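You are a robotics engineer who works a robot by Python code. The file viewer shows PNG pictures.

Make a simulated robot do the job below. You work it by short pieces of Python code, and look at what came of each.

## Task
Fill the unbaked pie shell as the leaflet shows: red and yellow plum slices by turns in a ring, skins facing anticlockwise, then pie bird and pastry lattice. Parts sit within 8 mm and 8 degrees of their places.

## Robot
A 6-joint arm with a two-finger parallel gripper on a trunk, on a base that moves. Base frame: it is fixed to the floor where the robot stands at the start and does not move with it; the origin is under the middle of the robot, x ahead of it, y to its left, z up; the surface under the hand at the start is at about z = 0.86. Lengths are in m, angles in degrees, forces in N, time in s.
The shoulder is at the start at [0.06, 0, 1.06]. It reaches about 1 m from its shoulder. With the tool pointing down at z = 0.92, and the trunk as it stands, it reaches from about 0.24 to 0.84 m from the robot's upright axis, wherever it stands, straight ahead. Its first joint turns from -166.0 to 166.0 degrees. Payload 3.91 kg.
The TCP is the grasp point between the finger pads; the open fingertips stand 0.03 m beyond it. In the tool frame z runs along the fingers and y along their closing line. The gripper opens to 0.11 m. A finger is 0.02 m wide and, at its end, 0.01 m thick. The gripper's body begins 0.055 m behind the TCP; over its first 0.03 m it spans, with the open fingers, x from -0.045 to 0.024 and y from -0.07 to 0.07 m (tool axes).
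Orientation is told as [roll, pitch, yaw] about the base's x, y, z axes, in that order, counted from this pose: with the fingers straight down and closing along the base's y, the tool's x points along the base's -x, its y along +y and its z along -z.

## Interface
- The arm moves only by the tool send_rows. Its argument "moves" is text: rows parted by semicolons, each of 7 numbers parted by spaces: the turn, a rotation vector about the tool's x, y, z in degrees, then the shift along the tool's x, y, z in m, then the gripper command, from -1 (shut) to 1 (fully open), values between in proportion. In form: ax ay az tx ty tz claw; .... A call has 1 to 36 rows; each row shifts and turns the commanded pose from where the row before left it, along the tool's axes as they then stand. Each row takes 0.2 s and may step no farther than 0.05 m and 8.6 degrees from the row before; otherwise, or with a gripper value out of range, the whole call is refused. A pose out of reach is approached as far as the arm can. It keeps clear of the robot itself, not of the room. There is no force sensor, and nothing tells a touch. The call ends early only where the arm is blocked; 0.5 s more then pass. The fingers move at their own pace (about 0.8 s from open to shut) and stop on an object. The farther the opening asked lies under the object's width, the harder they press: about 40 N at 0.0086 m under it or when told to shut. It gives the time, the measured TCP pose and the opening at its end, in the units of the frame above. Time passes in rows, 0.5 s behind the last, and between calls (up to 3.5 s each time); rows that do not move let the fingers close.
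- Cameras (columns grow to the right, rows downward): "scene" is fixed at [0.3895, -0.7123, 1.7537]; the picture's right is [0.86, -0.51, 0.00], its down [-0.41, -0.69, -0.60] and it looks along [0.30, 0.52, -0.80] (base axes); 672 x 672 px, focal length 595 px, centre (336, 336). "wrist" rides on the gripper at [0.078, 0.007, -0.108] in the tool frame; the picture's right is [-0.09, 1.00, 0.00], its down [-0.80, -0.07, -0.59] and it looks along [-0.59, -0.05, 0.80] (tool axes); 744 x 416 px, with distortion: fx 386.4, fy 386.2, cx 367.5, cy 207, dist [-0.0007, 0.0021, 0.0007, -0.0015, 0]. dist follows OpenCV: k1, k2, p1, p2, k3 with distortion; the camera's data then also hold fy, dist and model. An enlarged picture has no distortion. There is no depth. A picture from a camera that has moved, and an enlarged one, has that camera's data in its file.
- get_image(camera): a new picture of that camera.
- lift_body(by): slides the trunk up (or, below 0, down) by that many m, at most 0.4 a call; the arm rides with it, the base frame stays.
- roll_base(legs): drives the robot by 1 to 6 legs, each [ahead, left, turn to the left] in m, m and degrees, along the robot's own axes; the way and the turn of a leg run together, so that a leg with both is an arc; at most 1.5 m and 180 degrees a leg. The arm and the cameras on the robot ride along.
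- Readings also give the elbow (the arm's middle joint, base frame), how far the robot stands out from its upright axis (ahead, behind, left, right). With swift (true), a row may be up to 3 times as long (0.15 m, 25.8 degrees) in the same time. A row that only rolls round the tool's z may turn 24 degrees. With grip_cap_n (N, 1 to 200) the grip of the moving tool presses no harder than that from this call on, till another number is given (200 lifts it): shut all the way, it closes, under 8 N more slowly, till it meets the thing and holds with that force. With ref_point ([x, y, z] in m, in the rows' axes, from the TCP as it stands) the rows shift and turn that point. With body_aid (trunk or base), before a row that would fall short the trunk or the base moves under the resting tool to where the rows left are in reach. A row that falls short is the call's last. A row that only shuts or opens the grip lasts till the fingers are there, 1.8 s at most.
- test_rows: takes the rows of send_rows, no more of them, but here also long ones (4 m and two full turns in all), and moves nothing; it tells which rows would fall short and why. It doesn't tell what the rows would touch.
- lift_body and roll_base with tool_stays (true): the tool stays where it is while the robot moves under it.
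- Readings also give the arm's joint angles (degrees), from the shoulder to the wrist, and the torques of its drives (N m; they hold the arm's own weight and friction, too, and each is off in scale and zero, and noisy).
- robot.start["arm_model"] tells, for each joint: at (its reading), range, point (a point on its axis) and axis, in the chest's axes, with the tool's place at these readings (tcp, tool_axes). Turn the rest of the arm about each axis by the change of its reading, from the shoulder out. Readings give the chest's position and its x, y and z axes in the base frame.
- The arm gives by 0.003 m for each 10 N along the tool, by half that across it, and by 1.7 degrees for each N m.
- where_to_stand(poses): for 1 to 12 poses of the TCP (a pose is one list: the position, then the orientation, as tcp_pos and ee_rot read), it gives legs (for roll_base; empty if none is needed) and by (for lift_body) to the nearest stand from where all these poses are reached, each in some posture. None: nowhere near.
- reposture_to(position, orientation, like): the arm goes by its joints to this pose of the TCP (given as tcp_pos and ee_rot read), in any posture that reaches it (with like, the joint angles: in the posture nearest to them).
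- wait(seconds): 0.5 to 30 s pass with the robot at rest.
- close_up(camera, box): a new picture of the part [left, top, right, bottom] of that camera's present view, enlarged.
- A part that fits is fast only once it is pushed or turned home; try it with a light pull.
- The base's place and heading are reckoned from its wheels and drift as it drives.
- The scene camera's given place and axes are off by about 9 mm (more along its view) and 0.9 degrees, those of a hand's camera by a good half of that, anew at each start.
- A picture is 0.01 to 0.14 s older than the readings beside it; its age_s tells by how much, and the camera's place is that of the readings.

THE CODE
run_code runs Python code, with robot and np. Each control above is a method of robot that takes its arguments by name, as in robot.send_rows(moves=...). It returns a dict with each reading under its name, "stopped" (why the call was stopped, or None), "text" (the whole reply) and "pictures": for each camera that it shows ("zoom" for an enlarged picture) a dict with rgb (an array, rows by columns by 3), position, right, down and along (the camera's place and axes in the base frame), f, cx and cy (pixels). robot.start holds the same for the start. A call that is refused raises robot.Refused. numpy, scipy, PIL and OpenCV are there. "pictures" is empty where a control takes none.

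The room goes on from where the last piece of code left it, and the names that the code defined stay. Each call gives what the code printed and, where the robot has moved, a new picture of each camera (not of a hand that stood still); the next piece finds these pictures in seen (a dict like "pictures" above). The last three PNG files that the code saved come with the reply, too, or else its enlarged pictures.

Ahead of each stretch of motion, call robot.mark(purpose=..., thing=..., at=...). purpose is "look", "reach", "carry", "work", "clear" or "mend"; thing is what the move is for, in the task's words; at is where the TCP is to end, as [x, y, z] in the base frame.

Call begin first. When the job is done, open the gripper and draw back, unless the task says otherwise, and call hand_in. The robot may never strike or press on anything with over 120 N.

Request:
begin()

```text
The code runs in /workdir/runs/start0.
t: 0.0
tcp_pos: [0.466, 0.2285, 1.129]
ee_rot: [0.0, 0.0, 0.1]
gripper_width: 0.1097
joint angles: [-37.3, 23.4, 0.0, 81.4, 0.0, 75.3, 37.3]
joint torques: [1.75, -13.27, -1.48, -9.53, -0.76, 0.07, 0.04]
elbow: [0.1571, 0.0778, 1.473]
trunk travel left (down, up): [-0.475, 0.065]
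robot x, y, heading: [-0.0013, 0.0007, -0.0]
stands out: [0.516, 0.28, 0.332, 0.28]
chest position: [0.0001, 0.0014, 1.061]
chest axes: [[1.0, 0.0, -0.0007], [0.0, 1.0, -0.0008], [0.0007, 0.0008, 1.0]]
at 0 s; pictures: scene, wrist
```

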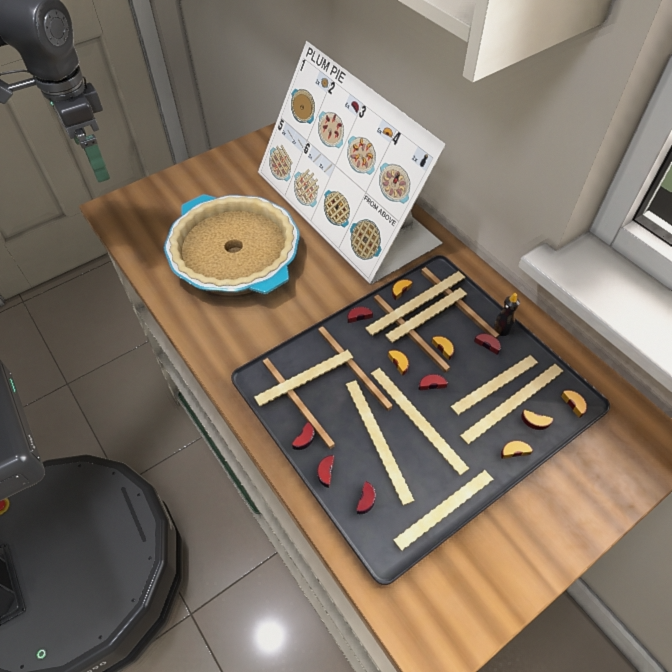

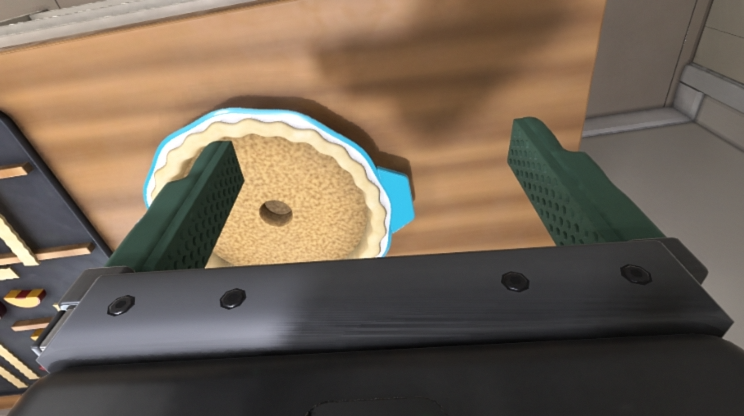

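```python
print(robot.start.keys())
print(robot.start['arm_model'])
for k,p in robot.start['pictures'].items():
    print(k,{a:b for a,b in p.items() if a!='rgb'})
r=robot.close_up(camera='scene',box=[250,35,455,290])
print(r['text'])
```

```text
dict_keys(['stopped', 'text', 't', 'tcp_pos', 'ee_rot', 'gripper_width', 'joint angles', 'joint torques', 'elbow', 'trunk travel left (down, up)', 'robot x, y, heading', 'stands out', 'chest position', 'chest axes', 'pictures', 'arm_model'])
{'at': [-37.34, 23.35, 0.0, 81.39, 0.0, 75.26, 37.34], 'range': [[-164.0, 164.0], [-84.0, 118.0], [0.0, 0.0], [2.0, 152.0], [-164.0, 164.0], [-115.0, 115.0], [-172.0, 172.0]], 'point': [[0.0594, -0.0007, -0.1798], [0.0593, -0.0008, 0.0002], [0.0999, 0.0301, 0.1186], [0.158, 0.0744, 0.4149], [0.2366, 0.1343, 0.3373], [0.4643, 0.2262, 0.2753], [0.4644, 0.2263, 0.2053]], 'axis': [[0.0007, 0.0008, -1.0], [-0.6066, 0.795, 0.0002], [0.0, 0.0, 0.0], [-0.6066, 0.795, 0.0002], [0.769, 0.5868, -0.2534], [-0.6066, 0.795, 0.0001], [0.0007, 0.0007, -1.0]], 'slides': [False, False, False, False, False, False, False], 'tcp': [0.4645, 0.2264, 0.0703], 'tool_axes': [[-1.0, -0.0001, -0.0007], [-0.0001, 1.0, 0.0007], [0.0007, 0.0007, -1.0]]}
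scene {'position': array([ 0.3895, -0.7123,  1.7537]), 'right': array([ 0.8615, -0.5078,  0.    ]), 'down': array([-0.406 , -0.6888, -0.6006]), 'along': array([ 0.305 ,  0.5174, -0.7996]), 'f': 594.7, 'cx': 336.0, 'cy': 336.0, 'age_s': 0.03}
wrist {'position': array([0.3889, 0.2355, 1.2376]), 'right': array([ 8.730e-02,  9.962e-01, -9.000e-04]), 'down': array([ 0.8016, -0.0697,  0.5937]), 'along': array([ 0.5913, -0.0525, -0.8047]), 'f': 386.4, 'cx': 367.5, 'cy': 207.0, 'fy': 386.2, 'dist': array([-0.0007,  0.0021,  0.0007, -0.0015,  0.    ]), 'model': 'radial', 'age_s': 0.052}
2.64 times; it has an f, cx and cy of its own
at 0 s; pictures: 002_zoom.png
```

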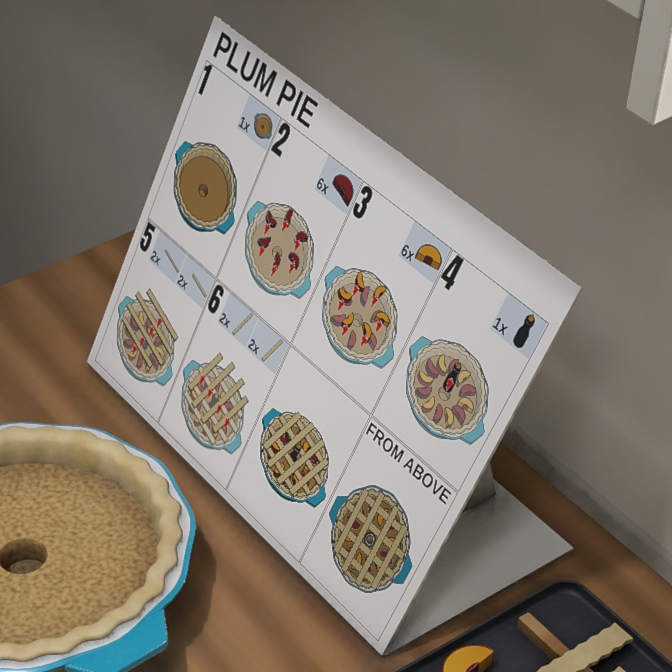

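```python
import cv2
from PIL import Image
S0=robot.start['pictures']['scene']
def zoom(box,cam='scene'):
    r=robot.close_up(camera=cam,box=[int(b) for b in box])
    return r['pictures']['zoom']
def ray(p,u,v):
    d=p['along']+p['right']*(u-p['cx'])/p['f']+p['down']*(v-p['cy'])/p.get('fy',p['f'])
    return d
def hit(p,u,v,z):
    d=ray(p,u,v); return p['position']+d*(z-p['position'][2])/d[2]
def proj(p,X):
    X=np.asarray(X,float)-p['position']
    z=X@p['along']
    return np.stack([p['cx']+p['f']*(X@p['right'])/z, p['cy']+p.get('fy',p['f'])*(X@p['down'])/z],-1)
# mosaic of scene at 6x
def mosaic(x0,y0,nx,ny,step=100):
    K=6
    out=np.zeros((ny*step*K,nx*step*K,3),np.uint8)
    for i in range(nx):
        for j in range(ny):
            b=[x0+i*step-6,y0+j*step-6,x0+i*step+106,y0+j*step+106]
            z=zoom(b)
            if i==0 and j==0: print({a:b for a,b in z.items() if a!='rgb'},z['rgb'].shape)
            # map
            U,V=np.meshgrid(x0+i*step+(np.arange(step*K)+.5)/K-.5, y0+j*step+(np.arange(step*K)+.5)/K-.5)
            D=S0['along']+((U-S0['cx'])/S0['f'])[...,None]*S0['right']+((V-S0['cy'])/S0['f'])[...,None]*S0['down']
            uv=proj(z,z['position']+D)
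            out[j*step*K:(j+1)*step*K,i*step*K:(i+1)*step*K]=cv2.remap(z['rgb'],uv[...,0].astype(np.float32),uv[...,1].astype(np.float32),cv2.INTER_CUBIC)
    return out
M=mosaic(250,20,2,3)
Image.fromarray(M).save('leaf_mosaic.png')
```

```text
{'position': array([ 0.3895, -0.7123,  1.7537]), 'right': array([ 0.8615, -0.5078,  0.    ]), 'down': array([-0.406 , -0.6888, -0.6006]), 'along': array([ 0.305 ,  0.5174, -0.7996]), 'f': 3568.2, 'cx': 552.0, 'cy': 1932.0, 'age_s': 0.03} (672, 672, 3)
at 0 s; pictures: leaf_mosaic.png
```

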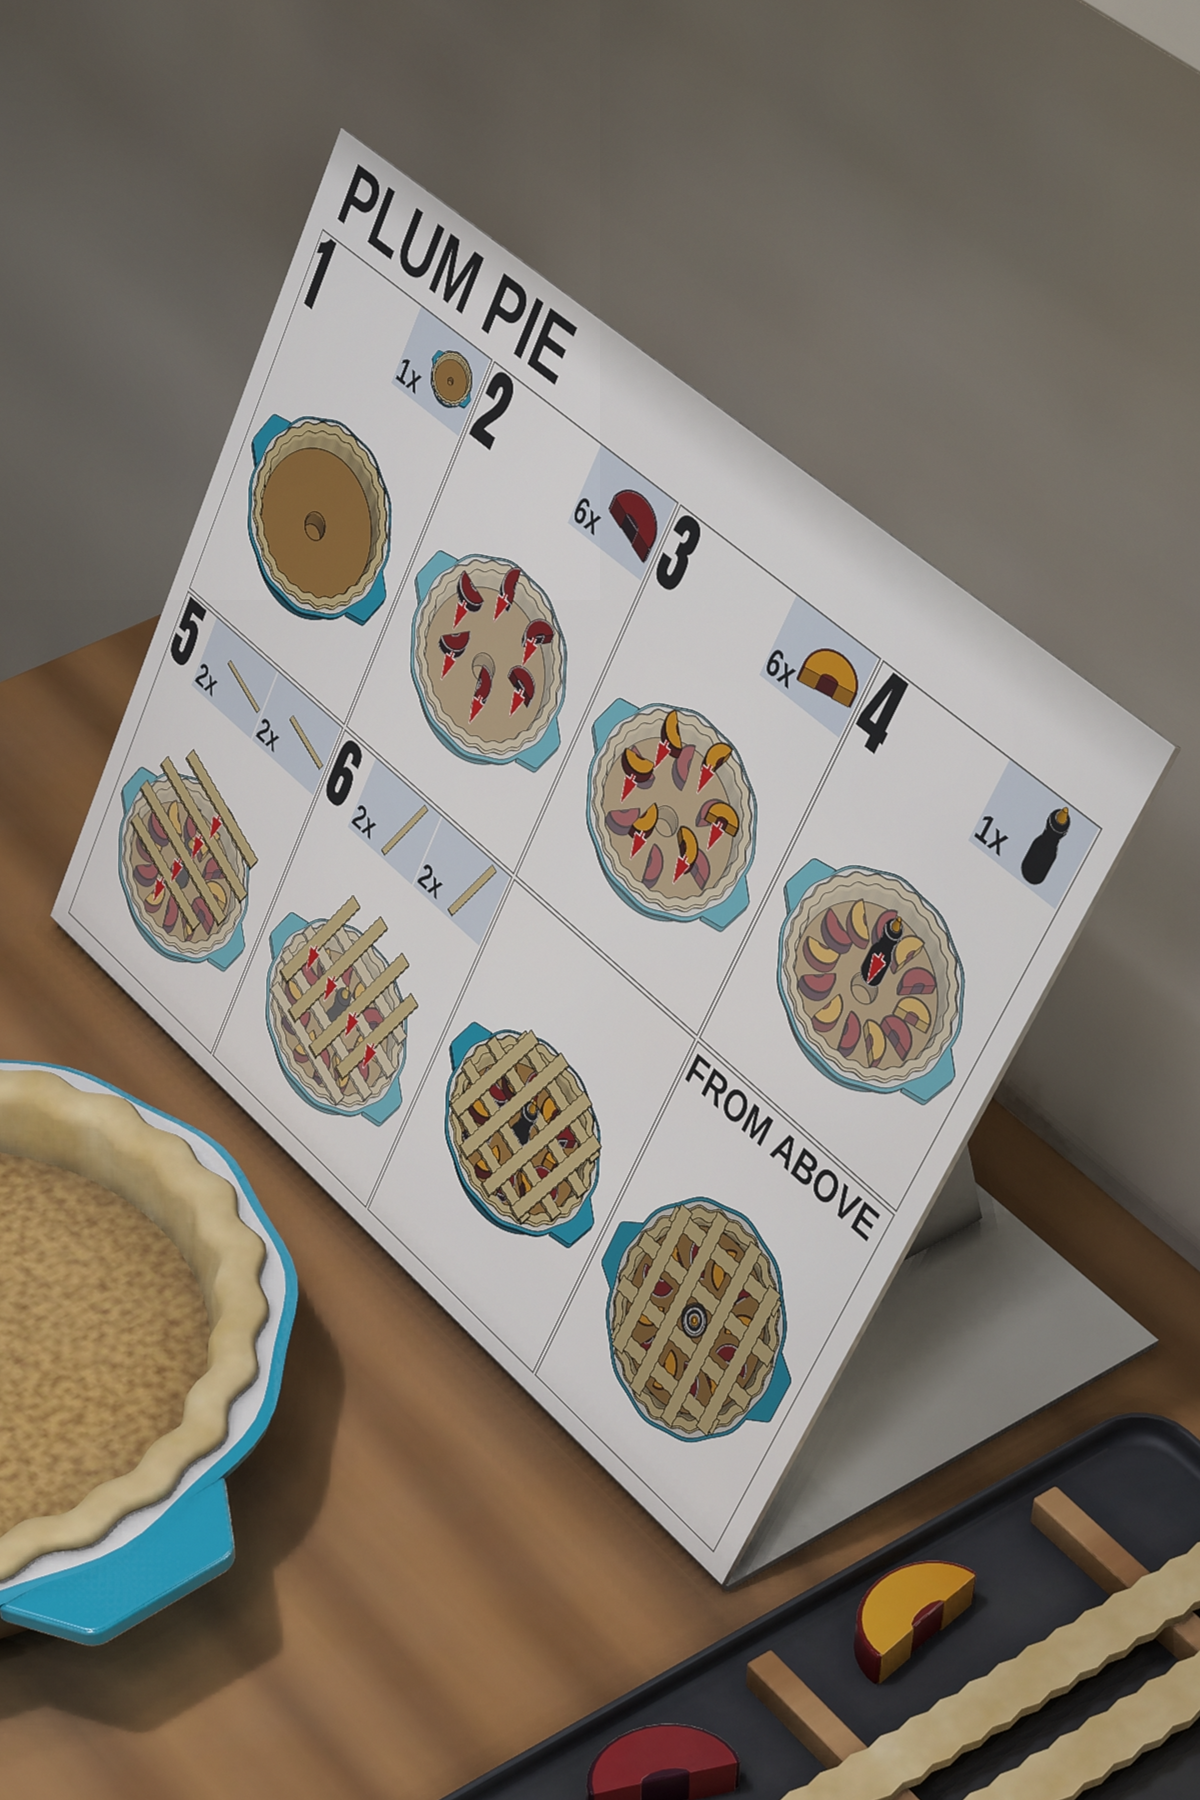

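```python
from scipy.optimize import least_squares
from scipy.spatial.transform import Rotation as Rot
cn=np.array([[342,128],[1177,747],[724,1584],[51,915]],float)
uvs=(cn+.5)/6-.5+[250,20]
def model(x):
    R=Rot.from_rotvec(x[:3]).as_matrix()
    o=np.array([x[3],x[4],0.862])
    w,h=x[5],x[6]
    return np.array([o+R@[0,0,h],o+R@[0,-w,h],o+R@[0,-w,0],o])
s=least_squares(lambda x:(proj(S0,model(x))-uvs).ravel(),[0,0.3,0,0.7,0.2,0.4,0.25])
print(s.x,s.fun,np.degrees(s.x[:3]));print(model(s.x))
LEAF=model(s.x)
w,h=s.x[5:7]
W=2400;H=int(W*h/w)
Hm=cv2.getPerspectiveTransform(cn.astype(np.float32),np.float32([[0,0],[W,0],[W,H],[0,H]]))
L=cv2.warpPerspective(M,Hm,(W,H),flags=cv2.INTER_CUBIC)
Image.fromarray(L).save('leaf.png')
```

```text
[-0.01197033  0.50730254  0.09734947  0.81717782  0.37593392  0.43061046
  0.30698881] [-0.0486999   0.00454608  0.04969917  0.00623832 -0.05247383 -0.01666677
  0.04919209  0.00591091] [-0.68584963 29.06629421  5.57771365]
[[ 0.96590138  0.38686059  1.13033569]
 [ 1.00725918 -0.04172425  1.12486541]
 [ 0.85853563 -0.05265093  0.85652972]
 [ 0.81717782  0.37593392  0.862     ]]
at 0 s; pictures: none, as the robot has not moved
```

View /workdir/runs/start0/leaf.png

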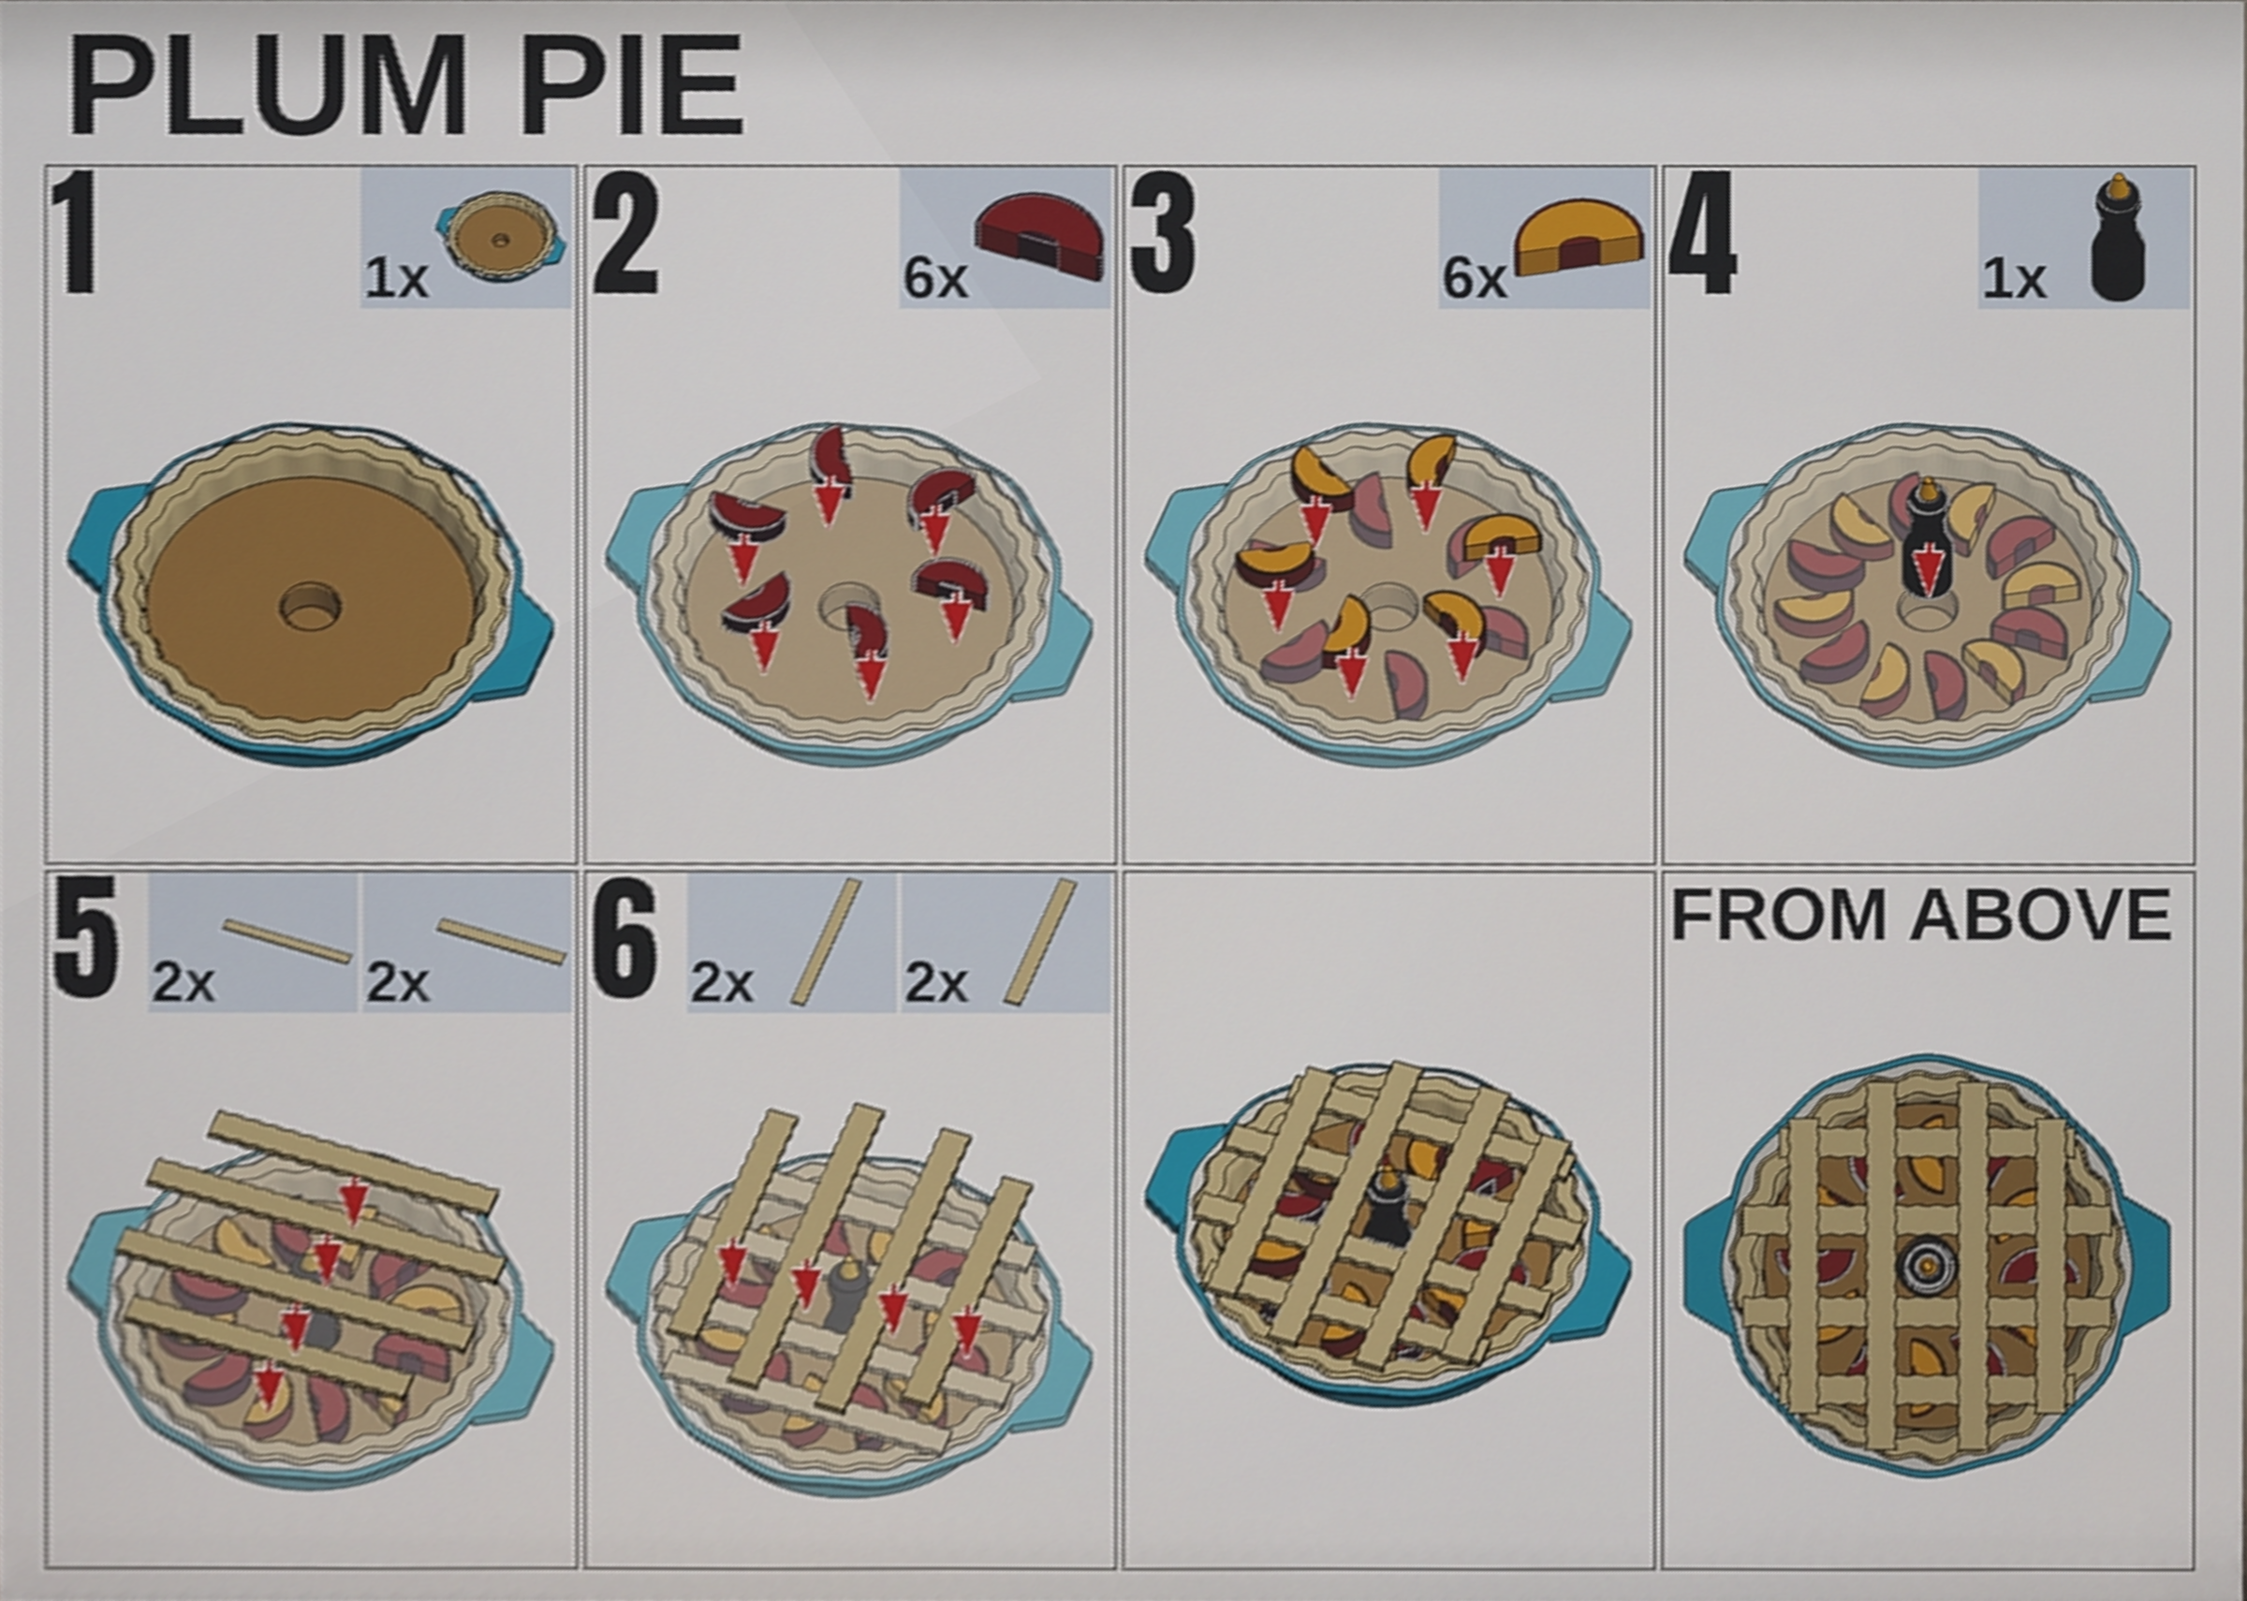

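```python
Image.fromarray(L[1080:1630,1780:2340]).resize((1680,1650),Image.BICUBIC).save('above.png')
Image.fromarray(L[400:860,1780:2340]).resize((1680,1380),Image.BICUBIC).save('p4.png')
MT=mosaic(220,240,4,4)
Image.fromarray(MT[:2150]).save('tray.png')
MD=mosaic(140,150,2,2)
Image.fromarray(MD).save('dish.png')
```

```text
{'position': array([ 0.3895, -0.7123,  1.7537]), 'right': array([ 0.8615, -0.5078,  0.    ]), 'down': array([-0.406 , -0.6888, -0.6006]), 'along': array([ 0.305 ,  0.5174, -0.7996]), 'f': 3568.2, 'cx': 732.0, 'cy': 612.0, 'age_s': 0.03} (672, 672, 3)
{'position': array([ 0.3895, -0.7123,  1.7537]), 'right': array([ 0.8615, -0.5078,  0.    ]), 'down': array([-0.406 , -0.6888, -0.6006]), 'along': array([ 0.305 ,  0.5174, -0.7996]), 'f': 3568.2, 'cx': 1212.0, 'cy': 1152.0, 'age_s': 0.03} (672, 672, 3)
at 0 s; pictures: above.png, p4.png, dish.png
```

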